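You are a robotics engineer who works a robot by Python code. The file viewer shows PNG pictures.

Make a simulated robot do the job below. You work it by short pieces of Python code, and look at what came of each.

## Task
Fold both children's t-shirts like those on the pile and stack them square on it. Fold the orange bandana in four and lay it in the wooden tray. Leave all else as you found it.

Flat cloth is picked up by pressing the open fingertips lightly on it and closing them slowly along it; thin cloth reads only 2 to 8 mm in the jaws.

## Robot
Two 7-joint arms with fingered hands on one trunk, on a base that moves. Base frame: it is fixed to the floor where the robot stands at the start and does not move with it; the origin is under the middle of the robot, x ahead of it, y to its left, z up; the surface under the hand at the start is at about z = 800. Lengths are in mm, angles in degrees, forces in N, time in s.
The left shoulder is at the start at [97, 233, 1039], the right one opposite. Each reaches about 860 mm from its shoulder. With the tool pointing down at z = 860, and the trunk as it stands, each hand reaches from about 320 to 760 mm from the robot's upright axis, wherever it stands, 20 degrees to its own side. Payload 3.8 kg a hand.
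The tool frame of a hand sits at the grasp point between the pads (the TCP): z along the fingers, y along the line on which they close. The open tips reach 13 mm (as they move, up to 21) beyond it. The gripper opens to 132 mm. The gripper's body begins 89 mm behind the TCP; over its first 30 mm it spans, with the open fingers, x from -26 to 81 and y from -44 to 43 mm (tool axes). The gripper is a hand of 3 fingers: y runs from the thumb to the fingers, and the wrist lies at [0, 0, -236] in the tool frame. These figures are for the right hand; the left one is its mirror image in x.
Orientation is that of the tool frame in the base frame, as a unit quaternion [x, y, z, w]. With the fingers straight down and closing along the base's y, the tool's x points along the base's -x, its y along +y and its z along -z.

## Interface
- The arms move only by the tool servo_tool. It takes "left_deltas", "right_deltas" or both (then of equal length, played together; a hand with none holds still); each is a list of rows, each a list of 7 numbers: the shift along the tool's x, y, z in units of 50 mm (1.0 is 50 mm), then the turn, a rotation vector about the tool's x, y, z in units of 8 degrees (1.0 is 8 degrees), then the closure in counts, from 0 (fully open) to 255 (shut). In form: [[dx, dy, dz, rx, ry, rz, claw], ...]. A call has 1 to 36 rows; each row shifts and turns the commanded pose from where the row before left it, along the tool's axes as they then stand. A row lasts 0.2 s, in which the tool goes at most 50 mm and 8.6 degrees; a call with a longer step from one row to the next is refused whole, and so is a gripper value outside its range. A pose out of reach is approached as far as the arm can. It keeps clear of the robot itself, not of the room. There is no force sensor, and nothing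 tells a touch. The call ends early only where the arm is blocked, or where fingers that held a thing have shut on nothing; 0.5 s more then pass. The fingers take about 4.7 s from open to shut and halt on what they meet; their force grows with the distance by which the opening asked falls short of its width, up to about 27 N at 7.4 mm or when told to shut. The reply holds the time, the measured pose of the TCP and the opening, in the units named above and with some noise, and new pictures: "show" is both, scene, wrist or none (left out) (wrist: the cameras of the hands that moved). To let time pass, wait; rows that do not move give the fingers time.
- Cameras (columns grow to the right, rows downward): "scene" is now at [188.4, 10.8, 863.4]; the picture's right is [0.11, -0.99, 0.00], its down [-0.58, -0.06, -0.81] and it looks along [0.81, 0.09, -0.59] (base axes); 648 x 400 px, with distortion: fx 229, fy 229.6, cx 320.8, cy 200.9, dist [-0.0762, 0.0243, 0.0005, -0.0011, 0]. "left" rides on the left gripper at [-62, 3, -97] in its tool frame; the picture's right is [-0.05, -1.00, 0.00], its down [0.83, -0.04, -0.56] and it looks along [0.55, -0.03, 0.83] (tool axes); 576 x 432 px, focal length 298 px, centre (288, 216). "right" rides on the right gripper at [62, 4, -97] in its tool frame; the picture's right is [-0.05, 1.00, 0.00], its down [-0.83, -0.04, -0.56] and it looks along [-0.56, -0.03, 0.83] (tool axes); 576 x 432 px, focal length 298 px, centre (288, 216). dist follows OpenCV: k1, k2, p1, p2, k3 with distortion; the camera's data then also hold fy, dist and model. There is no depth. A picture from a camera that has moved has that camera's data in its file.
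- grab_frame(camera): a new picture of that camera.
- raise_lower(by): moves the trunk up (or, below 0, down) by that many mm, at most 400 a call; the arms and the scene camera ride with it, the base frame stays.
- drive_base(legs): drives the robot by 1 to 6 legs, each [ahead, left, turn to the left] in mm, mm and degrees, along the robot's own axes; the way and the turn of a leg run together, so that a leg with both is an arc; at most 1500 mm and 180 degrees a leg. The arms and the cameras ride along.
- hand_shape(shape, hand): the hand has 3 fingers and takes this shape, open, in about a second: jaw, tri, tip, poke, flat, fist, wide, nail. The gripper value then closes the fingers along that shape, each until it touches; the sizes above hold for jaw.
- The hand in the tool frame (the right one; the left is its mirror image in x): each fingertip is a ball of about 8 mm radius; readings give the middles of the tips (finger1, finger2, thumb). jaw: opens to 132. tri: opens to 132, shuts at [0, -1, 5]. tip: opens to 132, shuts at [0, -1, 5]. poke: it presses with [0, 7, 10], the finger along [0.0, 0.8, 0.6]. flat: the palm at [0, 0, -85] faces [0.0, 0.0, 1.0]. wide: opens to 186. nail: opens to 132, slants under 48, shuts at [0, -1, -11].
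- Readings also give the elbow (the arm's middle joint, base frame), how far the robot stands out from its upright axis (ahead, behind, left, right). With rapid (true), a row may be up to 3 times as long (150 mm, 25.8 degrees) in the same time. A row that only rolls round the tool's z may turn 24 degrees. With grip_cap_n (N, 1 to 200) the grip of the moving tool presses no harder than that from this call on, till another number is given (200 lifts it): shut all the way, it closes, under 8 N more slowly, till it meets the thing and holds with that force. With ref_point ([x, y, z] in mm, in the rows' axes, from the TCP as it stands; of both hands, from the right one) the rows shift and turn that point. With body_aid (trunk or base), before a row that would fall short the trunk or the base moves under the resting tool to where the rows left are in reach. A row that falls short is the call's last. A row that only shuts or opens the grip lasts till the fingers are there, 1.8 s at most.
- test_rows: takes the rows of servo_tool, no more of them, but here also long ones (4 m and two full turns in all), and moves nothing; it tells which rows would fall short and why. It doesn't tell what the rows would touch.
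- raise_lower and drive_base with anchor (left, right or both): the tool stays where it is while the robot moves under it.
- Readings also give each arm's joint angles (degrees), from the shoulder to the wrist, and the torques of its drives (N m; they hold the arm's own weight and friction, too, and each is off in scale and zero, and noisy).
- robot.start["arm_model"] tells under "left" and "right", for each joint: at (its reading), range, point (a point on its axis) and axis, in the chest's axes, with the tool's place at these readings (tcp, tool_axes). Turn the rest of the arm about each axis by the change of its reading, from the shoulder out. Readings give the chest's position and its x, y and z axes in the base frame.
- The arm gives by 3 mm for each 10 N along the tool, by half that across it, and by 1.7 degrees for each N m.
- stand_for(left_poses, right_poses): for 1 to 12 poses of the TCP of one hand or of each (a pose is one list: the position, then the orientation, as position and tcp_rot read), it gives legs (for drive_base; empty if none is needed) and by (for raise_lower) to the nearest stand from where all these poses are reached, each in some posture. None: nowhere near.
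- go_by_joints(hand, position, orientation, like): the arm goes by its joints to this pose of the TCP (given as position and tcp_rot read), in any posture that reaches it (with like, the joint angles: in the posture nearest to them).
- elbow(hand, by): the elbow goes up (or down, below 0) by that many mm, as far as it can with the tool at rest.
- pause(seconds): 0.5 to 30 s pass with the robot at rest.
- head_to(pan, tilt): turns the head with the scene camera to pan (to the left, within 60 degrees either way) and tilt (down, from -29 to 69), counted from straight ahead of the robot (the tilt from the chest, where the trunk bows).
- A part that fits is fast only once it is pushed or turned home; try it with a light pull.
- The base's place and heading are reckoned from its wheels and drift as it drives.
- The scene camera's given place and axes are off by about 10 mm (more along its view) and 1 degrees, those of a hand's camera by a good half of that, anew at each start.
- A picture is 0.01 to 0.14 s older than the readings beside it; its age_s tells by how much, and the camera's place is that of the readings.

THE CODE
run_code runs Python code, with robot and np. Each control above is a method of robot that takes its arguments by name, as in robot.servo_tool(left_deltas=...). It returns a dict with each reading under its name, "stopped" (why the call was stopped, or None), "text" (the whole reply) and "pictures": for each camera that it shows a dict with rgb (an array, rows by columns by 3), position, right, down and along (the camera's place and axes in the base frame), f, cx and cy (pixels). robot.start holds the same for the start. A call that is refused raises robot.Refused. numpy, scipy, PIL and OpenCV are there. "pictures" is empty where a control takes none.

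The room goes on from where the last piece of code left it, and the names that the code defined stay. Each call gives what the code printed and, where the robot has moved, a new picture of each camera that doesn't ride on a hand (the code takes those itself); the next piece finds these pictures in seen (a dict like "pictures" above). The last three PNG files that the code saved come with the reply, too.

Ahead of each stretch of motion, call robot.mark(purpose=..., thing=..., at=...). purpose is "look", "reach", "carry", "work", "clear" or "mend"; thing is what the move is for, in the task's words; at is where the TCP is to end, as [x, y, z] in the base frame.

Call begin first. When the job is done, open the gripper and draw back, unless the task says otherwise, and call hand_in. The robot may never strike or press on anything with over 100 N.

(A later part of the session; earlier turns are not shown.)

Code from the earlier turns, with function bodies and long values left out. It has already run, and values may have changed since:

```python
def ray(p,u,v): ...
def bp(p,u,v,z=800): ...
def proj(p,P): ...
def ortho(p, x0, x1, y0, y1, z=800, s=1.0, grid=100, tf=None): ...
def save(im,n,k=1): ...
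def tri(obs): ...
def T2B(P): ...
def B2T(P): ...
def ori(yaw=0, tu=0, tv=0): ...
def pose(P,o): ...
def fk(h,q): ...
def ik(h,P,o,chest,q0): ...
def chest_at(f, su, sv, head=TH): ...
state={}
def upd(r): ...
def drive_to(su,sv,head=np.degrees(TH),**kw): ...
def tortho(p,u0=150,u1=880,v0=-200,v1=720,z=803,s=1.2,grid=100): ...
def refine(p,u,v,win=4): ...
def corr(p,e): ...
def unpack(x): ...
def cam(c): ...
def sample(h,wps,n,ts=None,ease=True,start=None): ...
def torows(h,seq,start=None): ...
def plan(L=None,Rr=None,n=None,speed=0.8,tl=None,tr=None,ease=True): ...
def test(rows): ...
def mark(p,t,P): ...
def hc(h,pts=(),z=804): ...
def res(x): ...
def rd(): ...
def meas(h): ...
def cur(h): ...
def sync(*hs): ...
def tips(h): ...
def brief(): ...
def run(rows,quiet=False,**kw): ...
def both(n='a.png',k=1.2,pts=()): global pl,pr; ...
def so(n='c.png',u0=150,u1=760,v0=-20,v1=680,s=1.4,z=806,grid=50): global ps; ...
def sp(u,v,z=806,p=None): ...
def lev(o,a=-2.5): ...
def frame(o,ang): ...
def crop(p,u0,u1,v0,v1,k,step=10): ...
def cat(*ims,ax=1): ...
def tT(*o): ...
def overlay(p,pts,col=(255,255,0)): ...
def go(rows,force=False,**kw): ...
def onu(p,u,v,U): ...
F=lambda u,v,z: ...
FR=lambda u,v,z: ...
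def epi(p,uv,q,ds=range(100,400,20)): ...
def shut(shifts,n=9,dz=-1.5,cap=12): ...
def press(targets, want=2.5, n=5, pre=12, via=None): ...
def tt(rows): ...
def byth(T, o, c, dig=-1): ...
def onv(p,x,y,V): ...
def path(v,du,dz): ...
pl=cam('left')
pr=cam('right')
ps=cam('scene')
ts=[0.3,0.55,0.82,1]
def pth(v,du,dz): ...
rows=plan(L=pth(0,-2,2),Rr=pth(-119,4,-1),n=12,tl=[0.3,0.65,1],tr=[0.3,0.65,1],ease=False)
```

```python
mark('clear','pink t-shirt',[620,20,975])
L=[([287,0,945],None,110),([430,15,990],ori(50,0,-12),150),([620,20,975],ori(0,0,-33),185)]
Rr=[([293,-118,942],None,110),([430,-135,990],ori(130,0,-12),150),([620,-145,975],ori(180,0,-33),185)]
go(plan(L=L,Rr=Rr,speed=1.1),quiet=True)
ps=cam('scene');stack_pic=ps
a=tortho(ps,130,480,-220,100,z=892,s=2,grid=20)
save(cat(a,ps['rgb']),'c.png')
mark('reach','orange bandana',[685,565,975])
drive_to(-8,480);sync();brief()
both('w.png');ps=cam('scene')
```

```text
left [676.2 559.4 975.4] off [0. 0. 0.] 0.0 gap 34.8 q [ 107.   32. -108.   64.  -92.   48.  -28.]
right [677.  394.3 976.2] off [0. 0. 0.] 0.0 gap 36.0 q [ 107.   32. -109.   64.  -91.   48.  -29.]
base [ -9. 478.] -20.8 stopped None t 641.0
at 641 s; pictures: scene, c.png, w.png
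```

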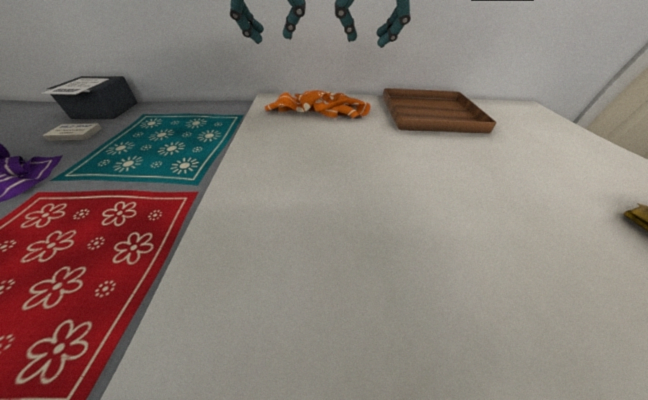

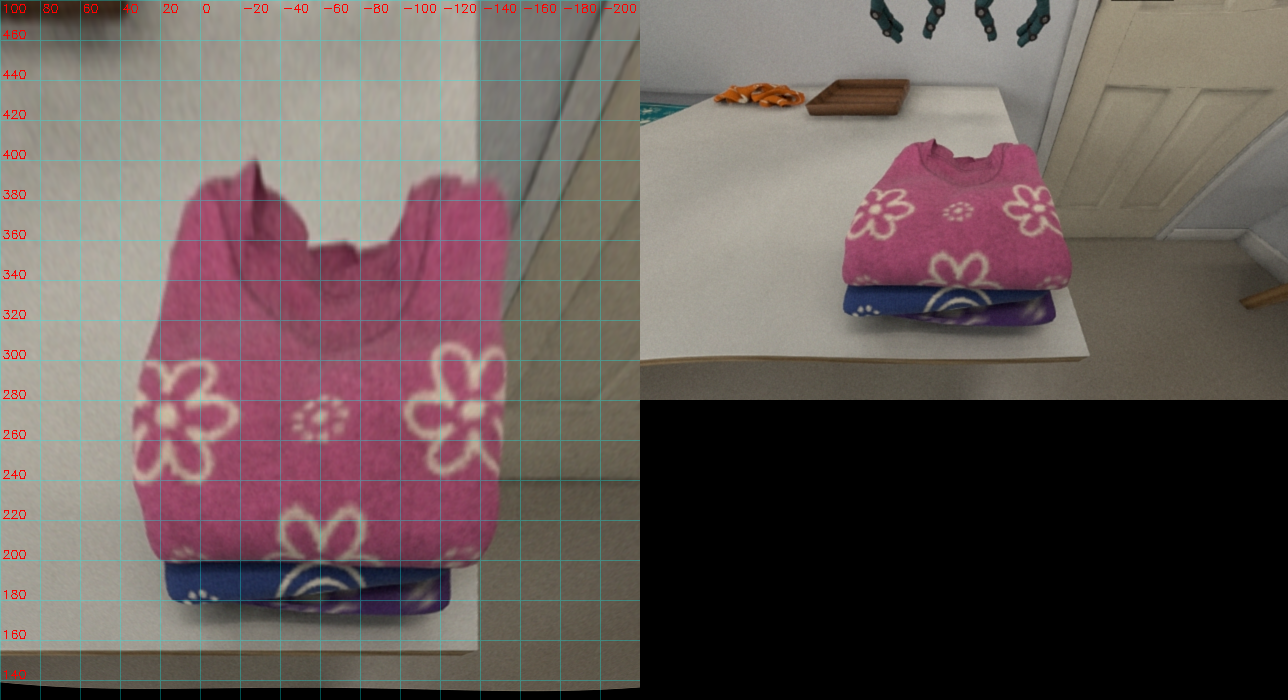

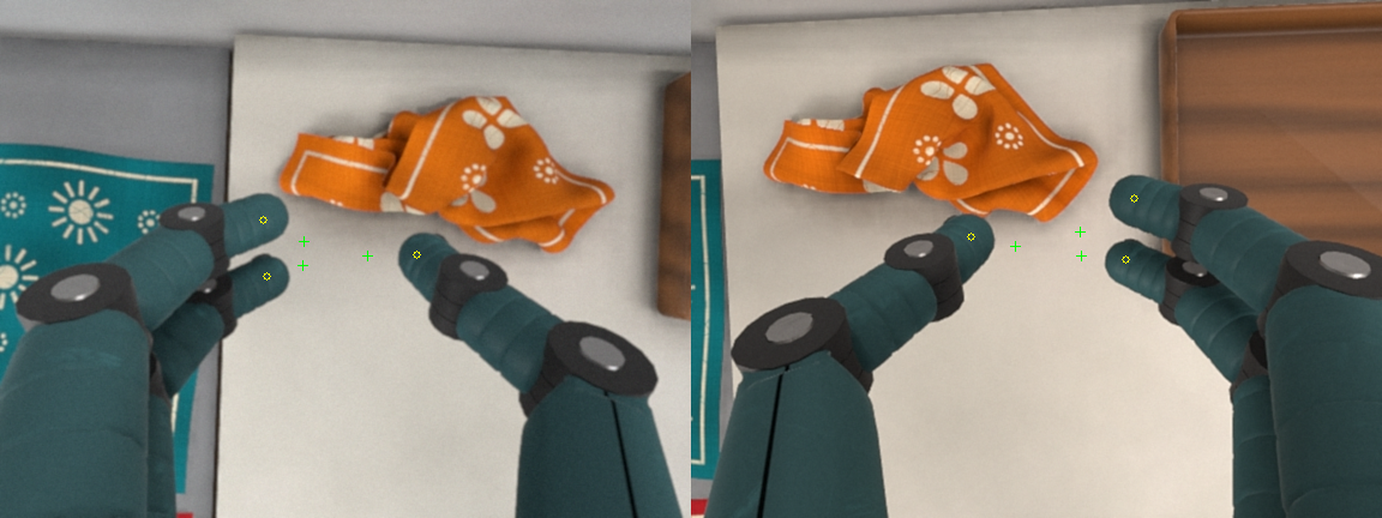

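```python
save(crop(pl,220,525,60,225,5),'a.png');save(crop(pr,50,355,40,200,5),'b.png');save(crop(ps,255,385,78,130,11),'c.png')
```

```text
at 641 s; pictures: a.png, b.png, c.png
```

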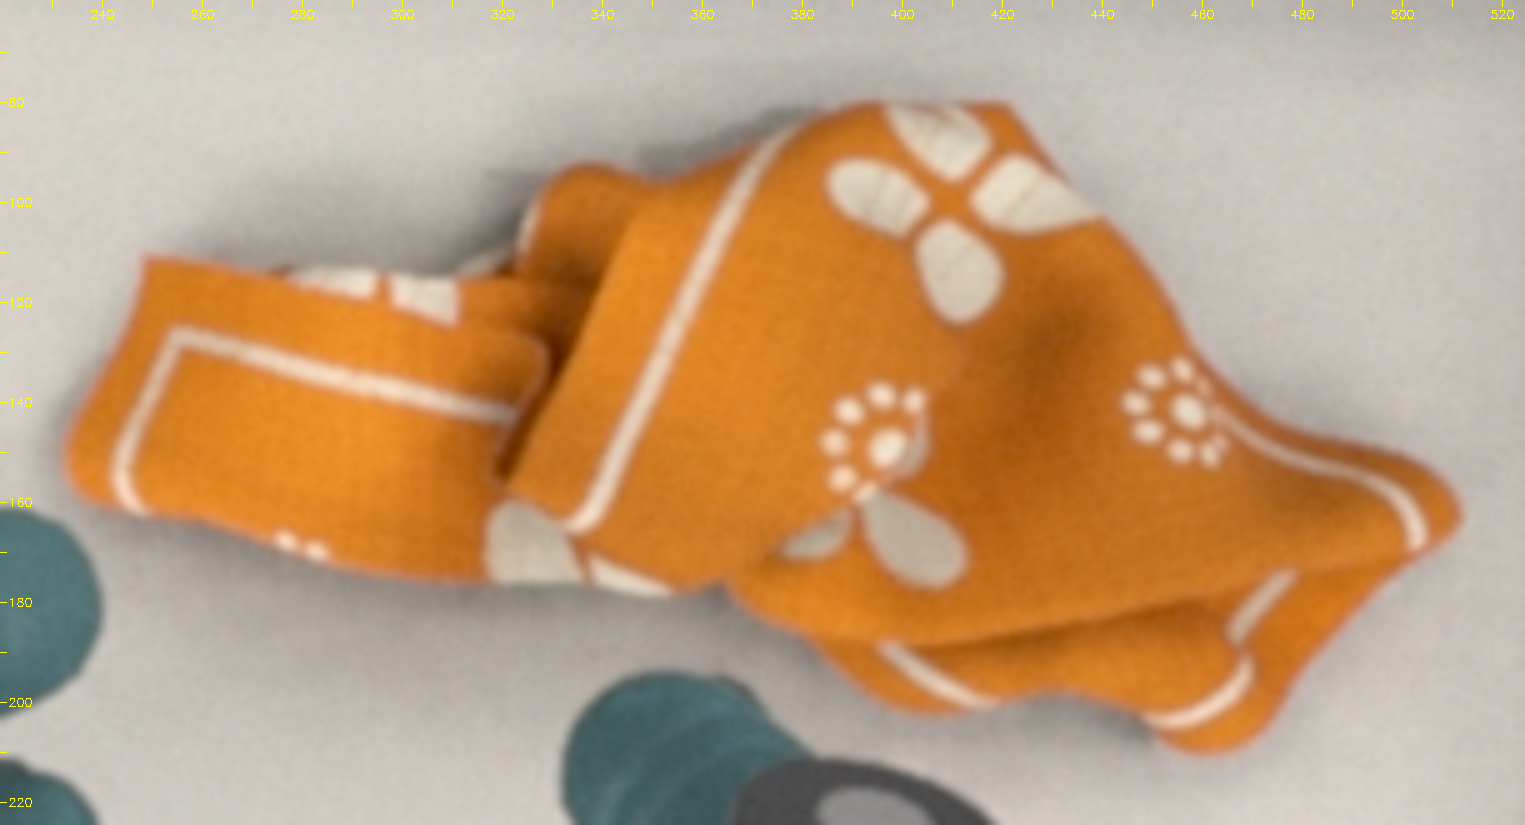

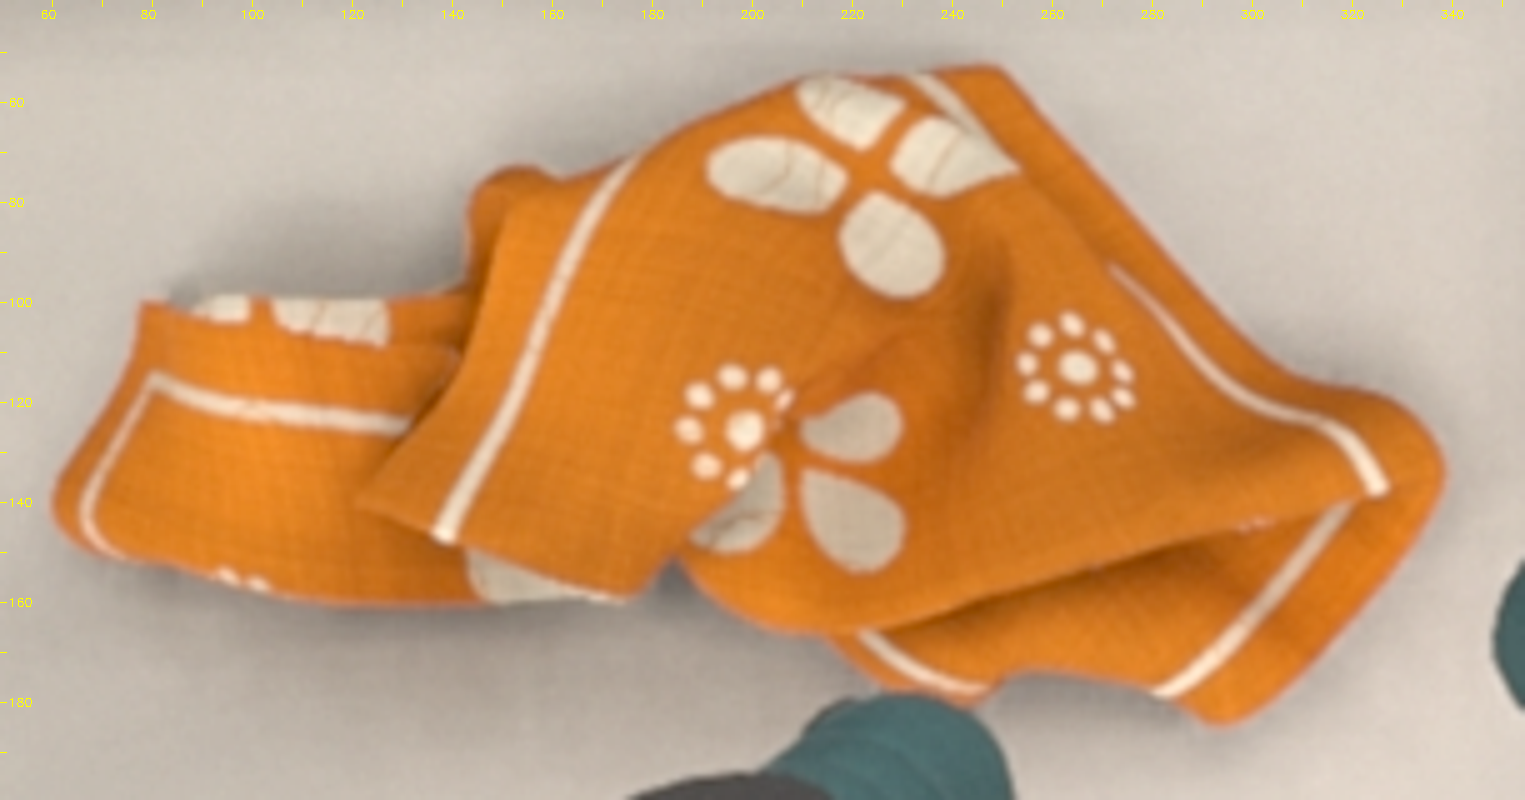

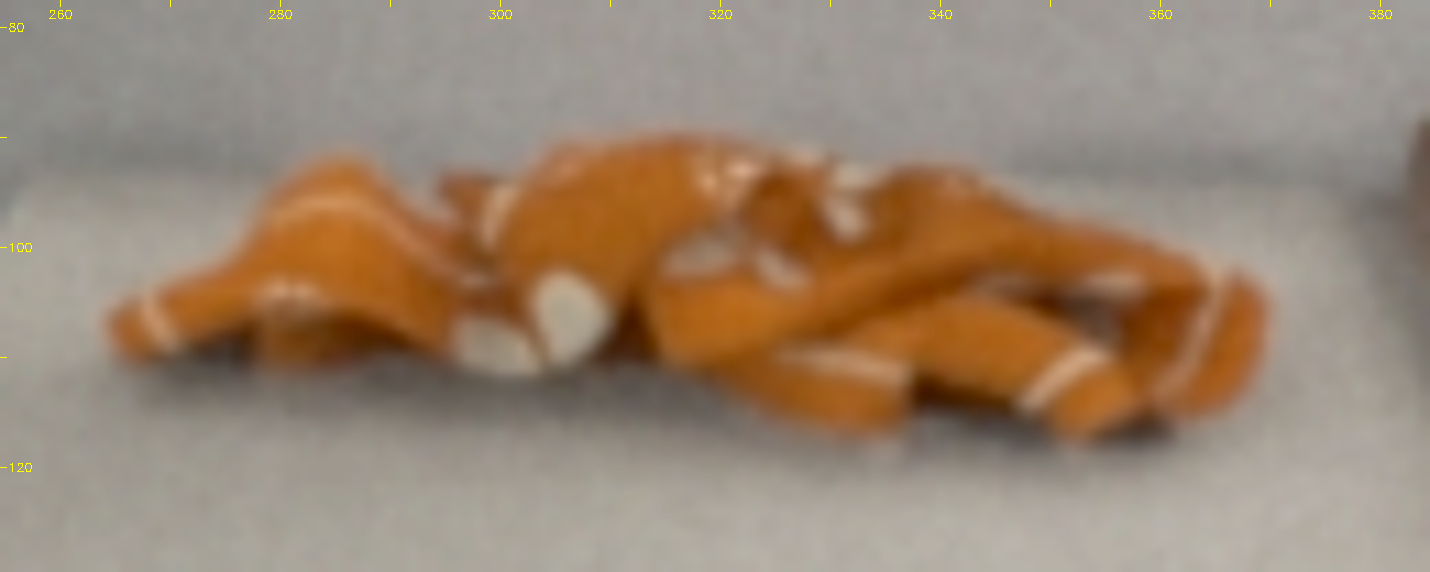

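```python
print('corner',tT((pl,249,111),(pr,78,100)),'stripe corner',tT((pl,255,126),(pr,80,115)))
print('near fold',tT((pl,233,152),(pr,60,142),(ps,265,108)))
print('arch',tT((pl,292,136),(pr,100,122),(ps,285,96)))
print('petal gap',tT((pl,297,117),(pr,102,102)))
print('far corner',tT((pl,421,80),(pr,248,53)),'flower',tT((pl,409,99),(pr,223,73)))
print('edge end',tT((pl,321,158),(pr,121,140)))
print('right tip',tT((pl,512,163),(pr,338,133),(ps,369,105)))
print('near tips',tT((pl,462,210),(pr,294,184),(ps,352,117)),tT((pl,418,201),(pr,248,179),(ps,337,113)))
print('teal',[sp(x,y,800,ps)[:2] for x,y in((143,114),(243,115),(198,185),(52,181))])
print('red',[sp(x,y,800,ps)[:2] for x,y in((198,192),(22,193))])
```

```text
corner (array([773.9, 590.2, 825.3]), [array([ 0.5, -5.2]), array([0.9, 5.2])]) stripe corner (array([758.2, 583.7, 832.7]), [array([ 0.5, -4.9]), array([0.7, 4.9])])
near fold (array([737.3, 608.9, 817.6]), [array([-4.5, -4.7]), array([6.9, 6.2]), array([ 0.3, -1.2])])
arch (array([747.5, 556.5, 842.5]), [array([-5.7, -4.3]), array([4.3, 6. ]), array([ 1.3, -1. ])])
petal gap (array([760. , 548.3, 856.2]), [array([ 0.7, -5. ]), array([0.8, 5.1])])
far corner (array([808.3, 434.8, 828.8]), [array([ 1.4, -4.5]), array([0.1, 4.8])]) flower (array([783.2, 453. , 846.9]), [array([ 1.4, -4.9]), array([0.2, 5.2])])
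edge end (array([726.6, 528.8, 865.5]), [array([ 0.9, -5.6]), array([0.4, 5.8])])
right tip (array([735.2, 355.2, 830.2]), [array([-6.7, -3.2]), array([3.5, 4.9]), array([ 0.7, -1.6])])
near tips (array([692.1, 396.2, 819.7]), [array([-9.3, -4.5]), array([1.7, 5.9]), array([ 2.4, -2.1])]) (array([698.2, 435.7, 823.6]), [array([-4.2, -3.9]), array([3.6, 5.1]), array([ 0.2, -1.2])])
teal [array([741.8, 928.5]), array([730. , 665.6]), array([466.9, 677.4]), array([476.1, 938.5])]
red [array([450. , 670.9]), array([445.5, 958.5])]
at 641 s; pictures: none, as the robot has not moved
```

```python
print(tT((pl,233,152),(ps,265,108)),tT((pl,292,136),(ps,285,96)),[sp(249,111,z,pl) for z in (805,815,825)])
print(state['trunk travel left (down, up)'],state['stands out'])
for tu,tv in ((-30,-15),(-30,-30),(-25,-42),(0,-45)):
    rows=plan(L=[([755,590,822],ori(0,tu,tv))],n=6)
    t=robot.test_rows(left_deltas=rows['left']);print(tu,tv,t['text'].split('fingertips at')[0][:330])
def sf(h,poses):
    r=robot.stand_for(**{h+'_poses':[[float(x) for x in np.r_[T2B(P),o.as_quat()]] for P,o in poses]});return r['text'][:300]
print(sf('left',[([755,590,822],ori(0,-30,-15))]))
```

```text
(array([733.2, 606.9, 816.2]), [array([-2.3,  0.2]), array([0.9, 0. ])]) (array([743.5, 555.3, 842.2]), [array([-4.5,  0.6]), array([ 1.6, -0.2])]) [array([776.1, 592.6, 805. ]), array([772.7, 591.6, 815. ]), array([769.3, 590.5, 825. ])]
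[-484.0, -3.0] [720.0, 280.0, 350.0, 340.0]
-30 -15 left hand would fall short: row 4, 5, 6 (row 4: the arm is stretched; short by 29.0 mm and 6.0 degrees; the last pose is in reach with the trunk moved by -100.0 mm; with body_aid the robot looks for a place from which the rows are in reach)
left 
-30 -30 left hand would fall short: row 5, 6 (row 5: the arm is stretched; short by 20.0 mm and 3.0 degrees; the last pose is in reach with the trunk moved by -100.0 mm; with body_aid the robot looks for a place from which the rows are in reach)
left 
-25 -42 left hand would fall short: row 6 (row 6: the arm is stretched; short by 5.0 mm and 1.0 degrees; the last pose is in reach with the trunk moved by -50.0 mm; with body_aid the robot looks for a place from which the rows are in reach)
left 
0 -45 every row is in reach
left 
legs: [[75.0, 0.0, 0.0], [0.0, 0.0, -15.0]]
by: -100.0
at 641 s; pictures: scene
```

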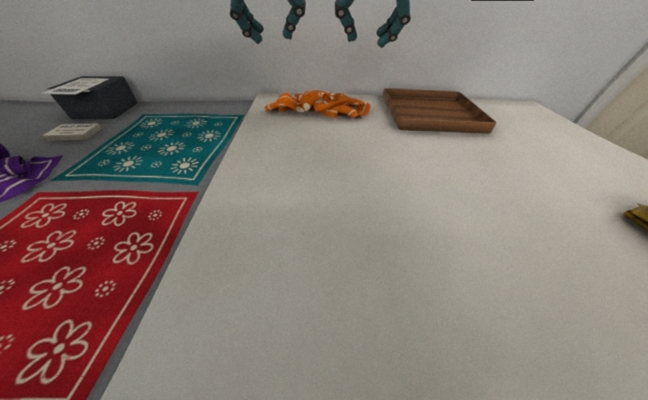

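```python
mark('reach','orange bandana',[757,600,850])
upd(robot.raise_lower(by=-100));sync();brief();print(state['chest position'],B2T(cam('scene')['position']))
o=ori(0,-32,-15)
rows=plan(L=[([735,590,905],ori(0,-20,-22),185),byth([757,622,835],o,185,1)],Rr=[([560,300,930],ori(120,25,-15),170)],speed=0.8)
go(rows)
print(tips('left').round(1))
both('w.png')
```

```text
left [676.4 560.1 878.2] off [0. 0. 0.] 0.0 gap 34.8 q [ 114.   48.  -84.   86. -115.   68.  -19.]
right [676.4 394.8 878.7] off [0. 0. 0.] 0.0 gap 36.0 q [ 114.   47.  -85.   86. -115.   68.  -19.]
base [ -9. 479.] -20.8 stopped None t 642.9
[197.7, 433.9, 1084.5] [173.  480.7 914. ]
left [754.3 603.4 856.9] off [0.4 1.4 3.9] 0.5 gap 34.8 q [107.  32. -61.  16. -71.  71. -88.]
right [559.5 300.  931.5] off [-0.5  0.   1.5] 0.2 gap 43.2 q [103.  79. -68. 104. -77.  62.  18.]
base [ -9. 479.] -20.8 stopped None t 647.4
[[768.4 623.  842.4]
 [745.9 621.6 836.2]
 [754.1 577.9 867.3]]
at 647 s; pictures: scene, w.png
```

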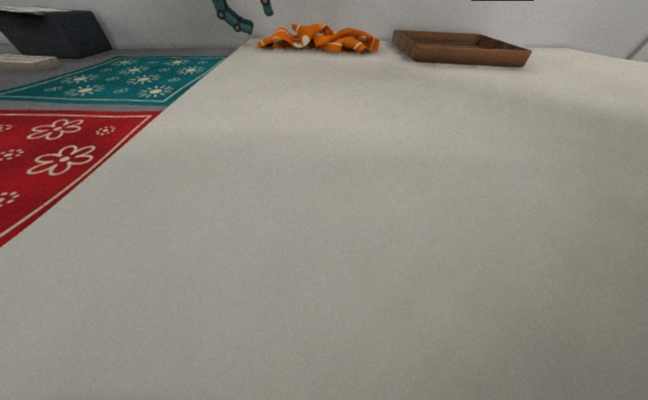

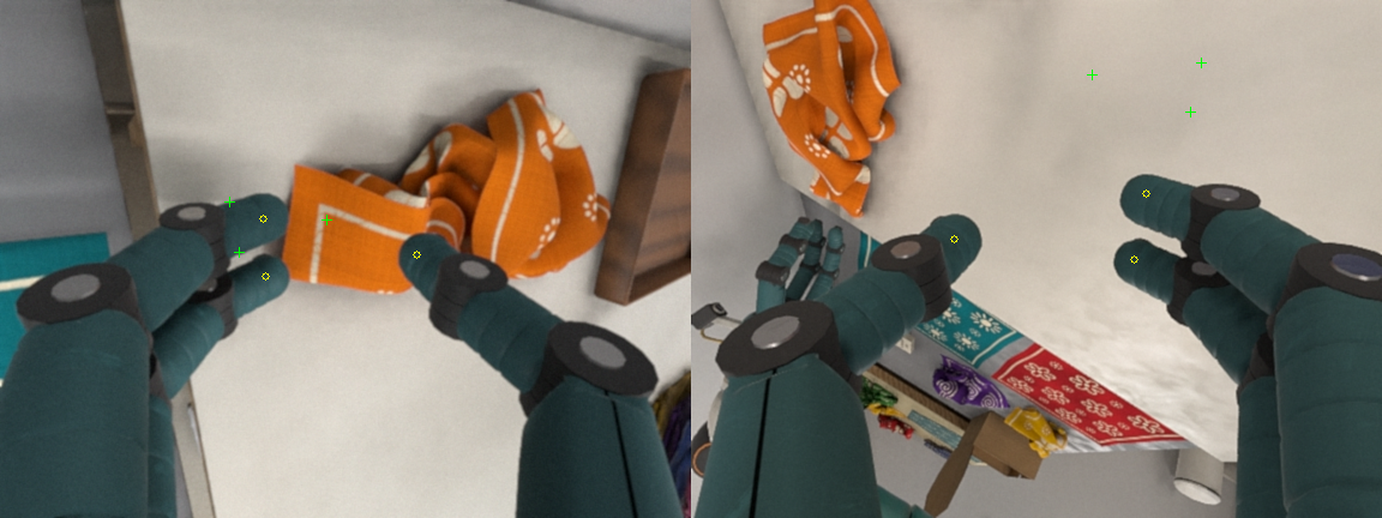

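```python
sync()
for z in (800,805,810,815,820,825): print(z,sp(247,137,z,pl),sp(268,171,z,pl),sp(236,236,z,pl))
save(crop(pl,190,420,100,270,6),'a.png')
```

```text
800 [781.3 590.3 800. ] [761.2 578.1 800. ] [725.3 601.2 800. ]
805 [781.7 592.7 805. ] [762.3 580.8 805. ] [727.5 603.2 805. ]
810 [782.2 595.  810. ] [763.4 583.6 810. ] [729.8 605.1 810. ]
815 [782.6 597.3 815. ] [764.5 586.3 815. ] [732.1 607.1 815. ]
820 [783.  599.6 820. ] [765.6 589.  820. ] [734.3 609.1 820. ]
825 [783.5 601.9 825. ] [766.6 591.7 825. ] [736.6 611.  825. ]
at 647 s; pictures: a.png
```

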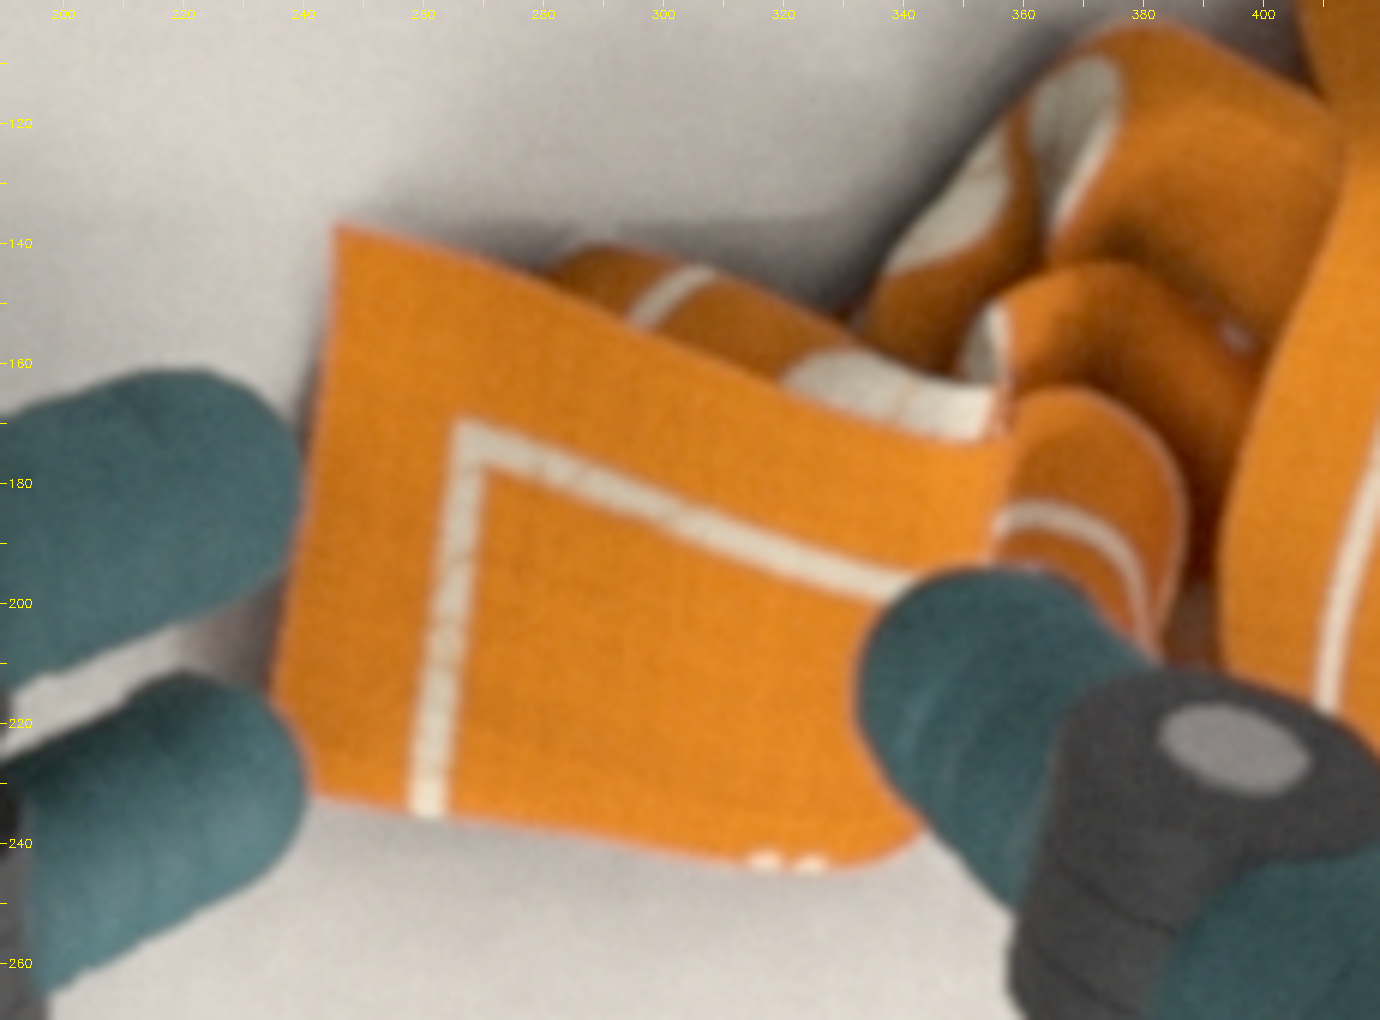

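```python
for tv in (-15,-19,-23):
    o=ori(-12,-34,tv)
    L=[byth([761,618,817],o,195,1),byth([757,600,816],o,205,1)]
    rows=plan(L=L,n=7);s=tt(rows);print(tv,s)
    if s=='OK':break
mark('reach','orange bandana',[757,590,826])
go(rows)
print(tips('left').round(1))
both('w.png')
```

```text
-15 OK
left [750.4 585.2 829.8] off [ 0.5  0.2 -0.7] 0.1 gap 27.3 q [104.  33. -63.  22. -68.  66. -99.]
right [559.5 299.9 930.4] off [ 0.  -0.1 -1.1] 0.1 gap 43.2 q [103.  79. -68. 104. -77.  62.  18.]
base [ -9. 479.] -20.8 stopped None t 649.2
[[768.7 598.7 820. ]
 [746.  600.8 811.5]
 [745.1 564.8 836.7]]
at 649 s; pictures: scene, w.png
```

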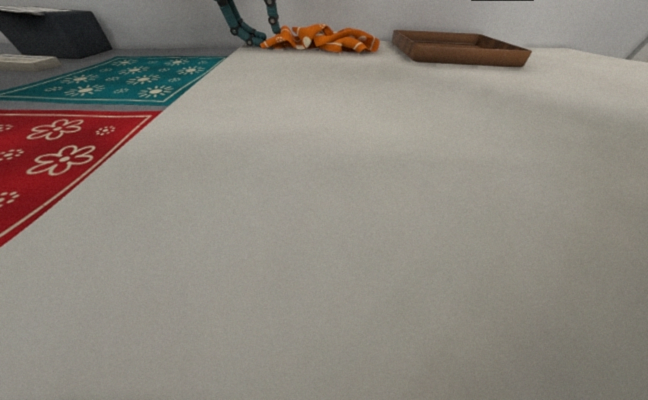

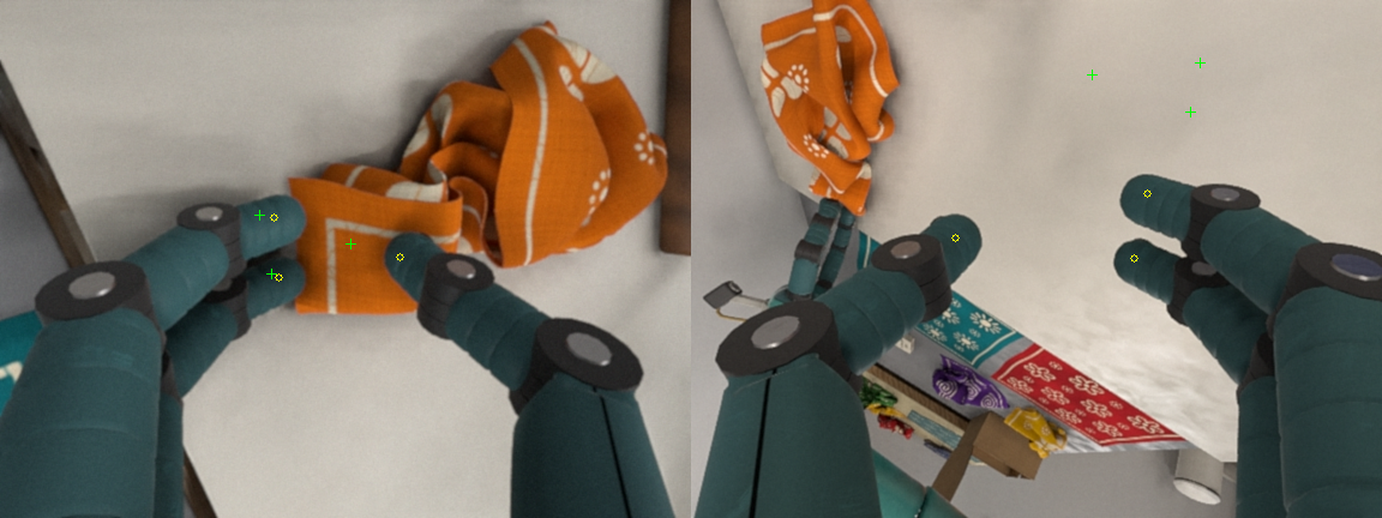

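```python
w0=byth([757,591,814.5],o,215,1);w=byth([758,586,814.5],o,250,1)
go(plan(L=[w0,w,(w[0],o,255)],n=9,tl=[0.4,0.88,1],ease=False),grip_cap_n=13)
mark('carry','orange bandana',[725,585,880])
go(plan(L=[([748,582,845],None),([722,585,885],ori(-5,-26,-15))],speed=0.5))
both('w.png')
```

```text
left [752.1 580.5 822.9] off [-2.  -0.2 -0.4] 0.4 gap 0.0 q [ 107.   24.  -64.    4.  -64.   69. -109.]
right [559.6 299.8 930.9] off [ 0.1 -0.2 -0.6] 0.0 gap 43.2 q [103.  79. -68. 104. -77.  62.  18.]
base [ -9. 479.] -20.8 stopped None t 652.2
left [722.1 584.4 885.1] off [ 0.1 -0.6  0.1] 0.1 gap 0.0 q [108.  45. -71.  50. -74.  65. -70.]
right [559.6 299.9 930.9] off [ 0.2 -0.2 -0.6] 0.0 gap 43.2 q [103.  79. -68. 104. -77.  62.  18.]
base [ -9. 479.] -20.8 stopped None t 654.3
at 654 s; pictures: scene, w.png
```

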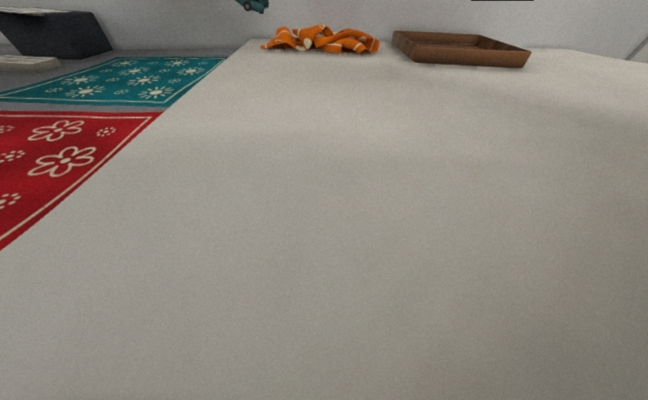

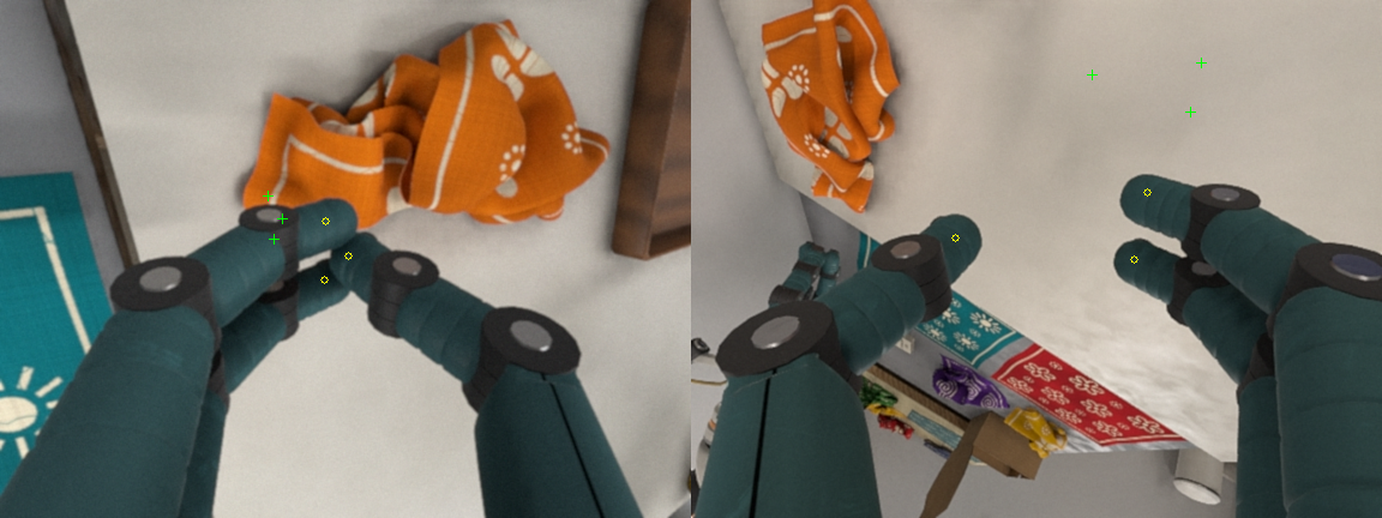

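```python
print('corner',[sp(228,78,z,pl) for z in (803,812)],'stripe',[sp(242,112,z,pl) for z in (808,818)],'fold',sp(205,172,815,pl),'arch',sp(300,135,838,pl))
save(crop(pl,180,400,40,220,6),'a.png')
for tv in (-16,-20,-24,-28):
    o=ori(0,4,tv)
    print(tv,tt(plan(L=[([762,576,817],o,195)],n=8)))
```

```text
corner [array([784.2, 574.7, 803. ]), array([783.1, 577.2, 812. ])] stripe [array([764.7, 570.6, 808. ]), array([764.5, 573.7, 818. ])] fold [734.1 599.5 815. ] arch [749.4 548.5 838. ]
-16 left hand would fall short: row 7, 8 (row 7: the arm is stretched; short by 8.0 mm and 3.0 degrees; the last pose is in reach with the trunk moved by 
-20 OK
-24 OK
-28 OK
at 654 s; pictures: scene, a.png
```

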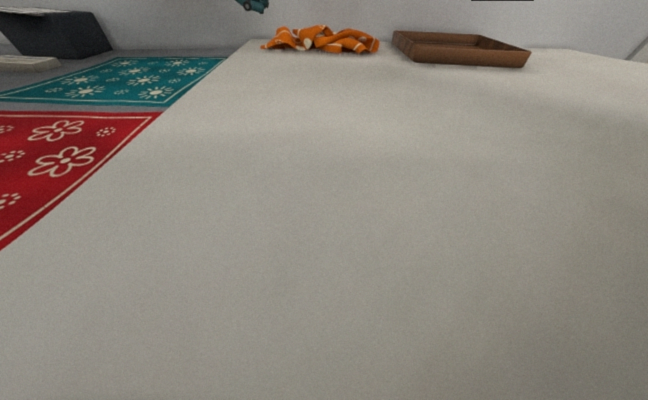

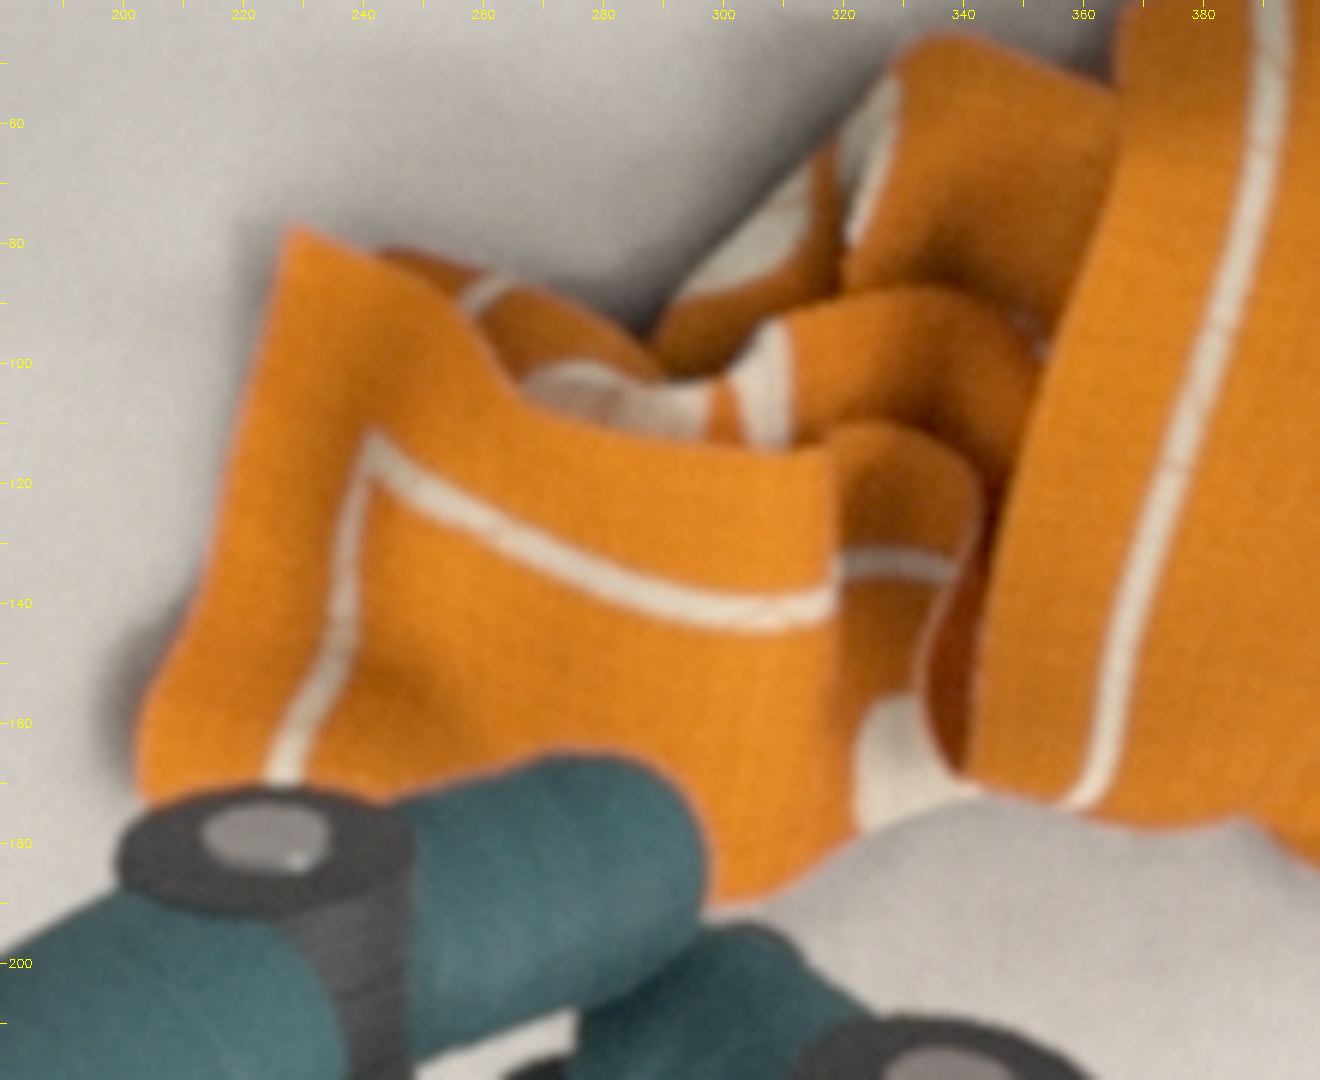

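```python
o=ori(-10,0,-21)
mark('mend','orange bandana',[752,572,819])
press({'left':([752,572,819],o,198)},want=2.0,pre=30,via={'left':[([740,578,870],ori(-8,-8,-20),205)]})
print(tips('left').round(1))
shut({'left':np.array([0,0.])},n=8,dz=-1,cap=12)
mark('carry','orange bandana',[715,572,880])
go(plan(L=[([748,572,845],None),([715,572,885],ori(0,-8,-20))],speed=0.5))
both('w.png')
```

```text
press {'left': (2.3, 819.3)}
[[766.5 592.5 820.2]
 [746.  596.7 811.2]
 [748.4 548.5 814.9]]
gaps {'left': 8.1}
left [714.6 571.9 885. ] off [-0.4 -0.1  0. ] 0.3 gap 6.3 q [115.  43. -82.  60. -90.  66. -46.]
right [559.8 300.1 931.2] off [ 0.3  0.1 -0.3] 0.1 gap 43.2 q [103.  79. -68. 104. -77.  62.  18.]
base [ -9. 479.] -20.8 stopped None t 660.4
at 660 s; pictures: scene, w.png
```

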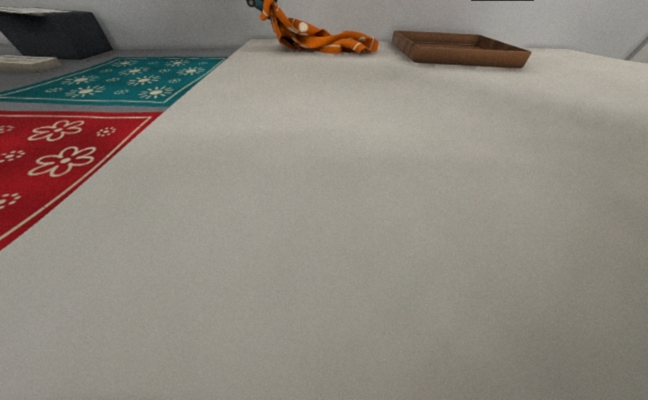

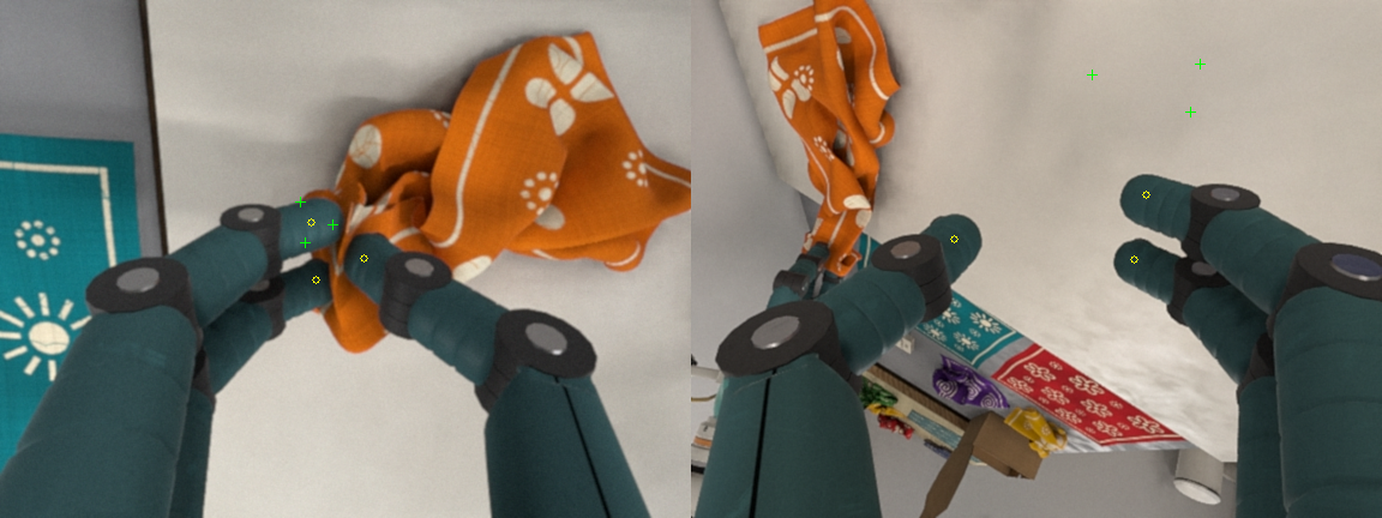

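```python
mark('carry','orange bandana',[440,520,1230])
upd(robot.raise_lower(by=100));sync();brief()
L=[([560,545,1130],ori(30,-18,-24)),([440,520,1230],ori(60,-28,-25))]
Rr=[([430,300,960],ori(90,58,-5),140)]
go(plan(L=L,Rr=Rr,speed=0.65))
upd(robot.head_to(pan=0,tilt=14))
ps=cam('scene');both('w.png')
```

```text
left [715.6 571.4 965.4] off [0. 0. 0.] 0.0 gap 6.3 q [101.  26. -82.  32. -83.  65. -63.]
right [ 560.3  299.7 1011.6] off [0. 0. 0.] 0.0 gap 43.2 q [ 92.  69. -73.  92. -74.  60.  11.]
base [ -9. 479.] -20.8 stopped None t 662.0
left [ 438.   520.8 1232.2] off [-2.   0.8  2.2] 0.3 gap 6.3 q [123.  70. -71. 113. -73.  67.  46.]
right [429.5 300.5 962.5] off [-0.5  0.5  2.5] 0.3 gap 58.8 q [ 60.  84. -62. 107. -34.  45.   5.]
base [ -9. 479.] -20.8 stopped None t 666.1
at 668 s; pictures: scene, w.png
```

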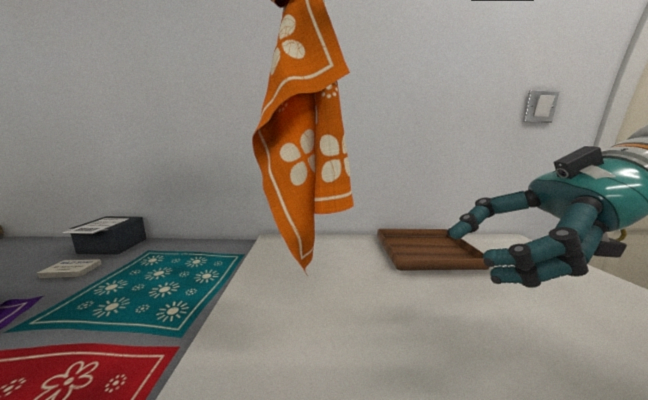

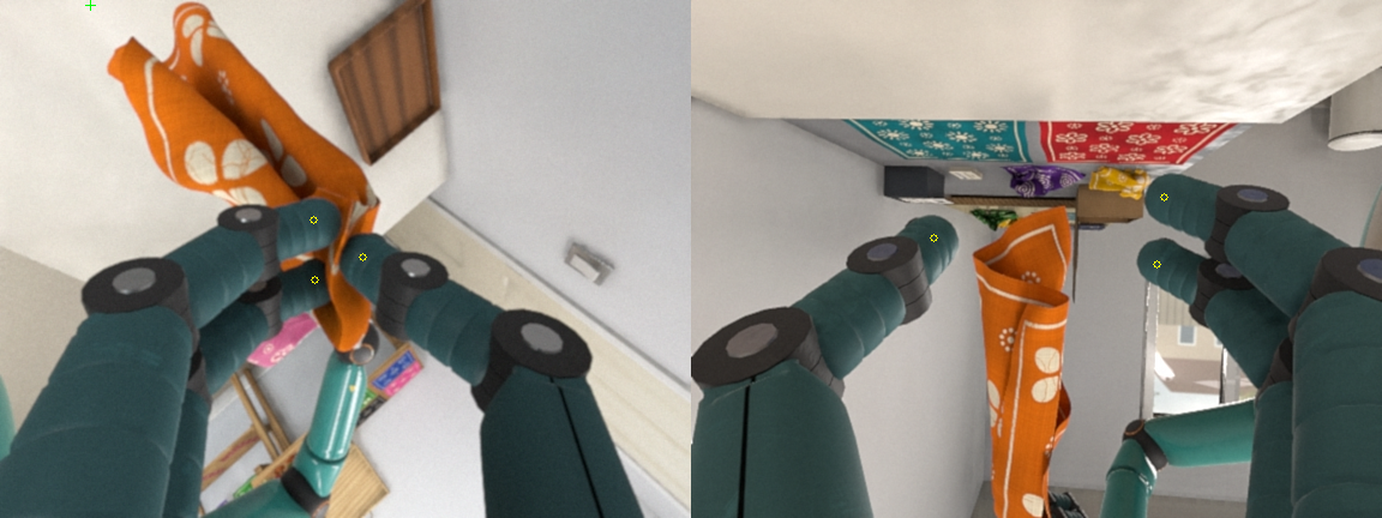

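```python
sync();ps=cam('scene');pr=cam('right');pl=cam('left')
save(cat(crop(ps,240,370,0,285,4),np.rot90(crop(pr,220,340,160,432,4),2).copy()),'a.png')
print([ (a,b,np.round(proj(pl,T2B(a)))) for a,b in epi(ps,(349,72),pr,range(200,320,15))])
```

```text
[(array([ 388.,  457., 1129.]), array([342., 388.]), array([181., 214.])), (array([ 403.,  455., 1133.]), array([326., 393.]), array([200., 205.])), (array([ 417.,  453., 1137.]), array([310., 397.]), array([218., 197.])), (array([ 431.,  452., 1141.]), array([294., 401.]), array([236., 189.])), (array([ 446.,  450., 1145.]), array([278., 405.]), array([255., 181.])), (array([ 460.,  448., 1149.]), array([262., 410.]), array([272., 173.])), (array([ 474.,  446., 1154.]), array([246., 414.]), array([291., 167.])), (array([ 488.,  445., 1158.]), array([230., 418.]), array([308., 158.]))]
at 668 s; pictures: a.png
```

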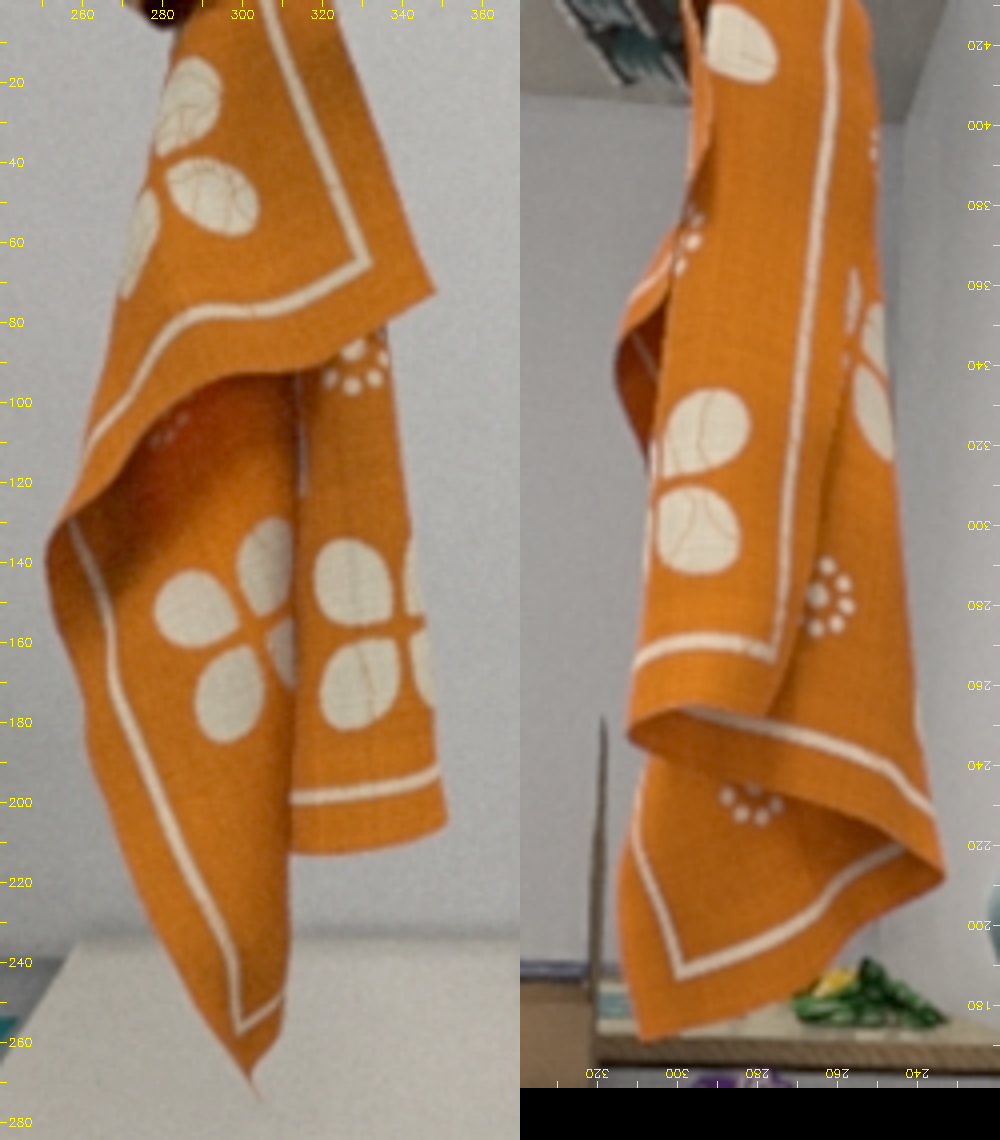

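```python
o=ori(90,76,0)
mark('reach','orange bandana',[431,462,1148])
go(plan(Rr=[([428,350,1110],ori(90,70,0),170),([429,418,1158],o,195)],speed=0.85))
ps=cam('scene');both('w.png');print(tips('right').round(1))
save(cat(crop(ps,250,450,0,150,4),np.rot90(crop(pr,210,400,60,330,3),2).copy()),'a.png')
```

```text
left [ 438.3  520.6 1231.9] off [-0.1 -0.3  0.2] 0.0 gap 6.3 q [123.  70. -71. 113. -73.  67.  46.]
right [ 428.7  417.1 1158.1] off [-0.3 -0.9  0.1] 0.1 gap 29.4 q [ 76.  76. -55. 110. -22.  43.  22.]
base [ -9. 479.] -20.8 stopped None t 670.1
[[ 405.6  419.5 1145.2]
 [ 405.8  424.5 1168.2]
 [ 453.2  421.2 1157.2]]
at 670 s; pictures: scene, w.png, a.png
```

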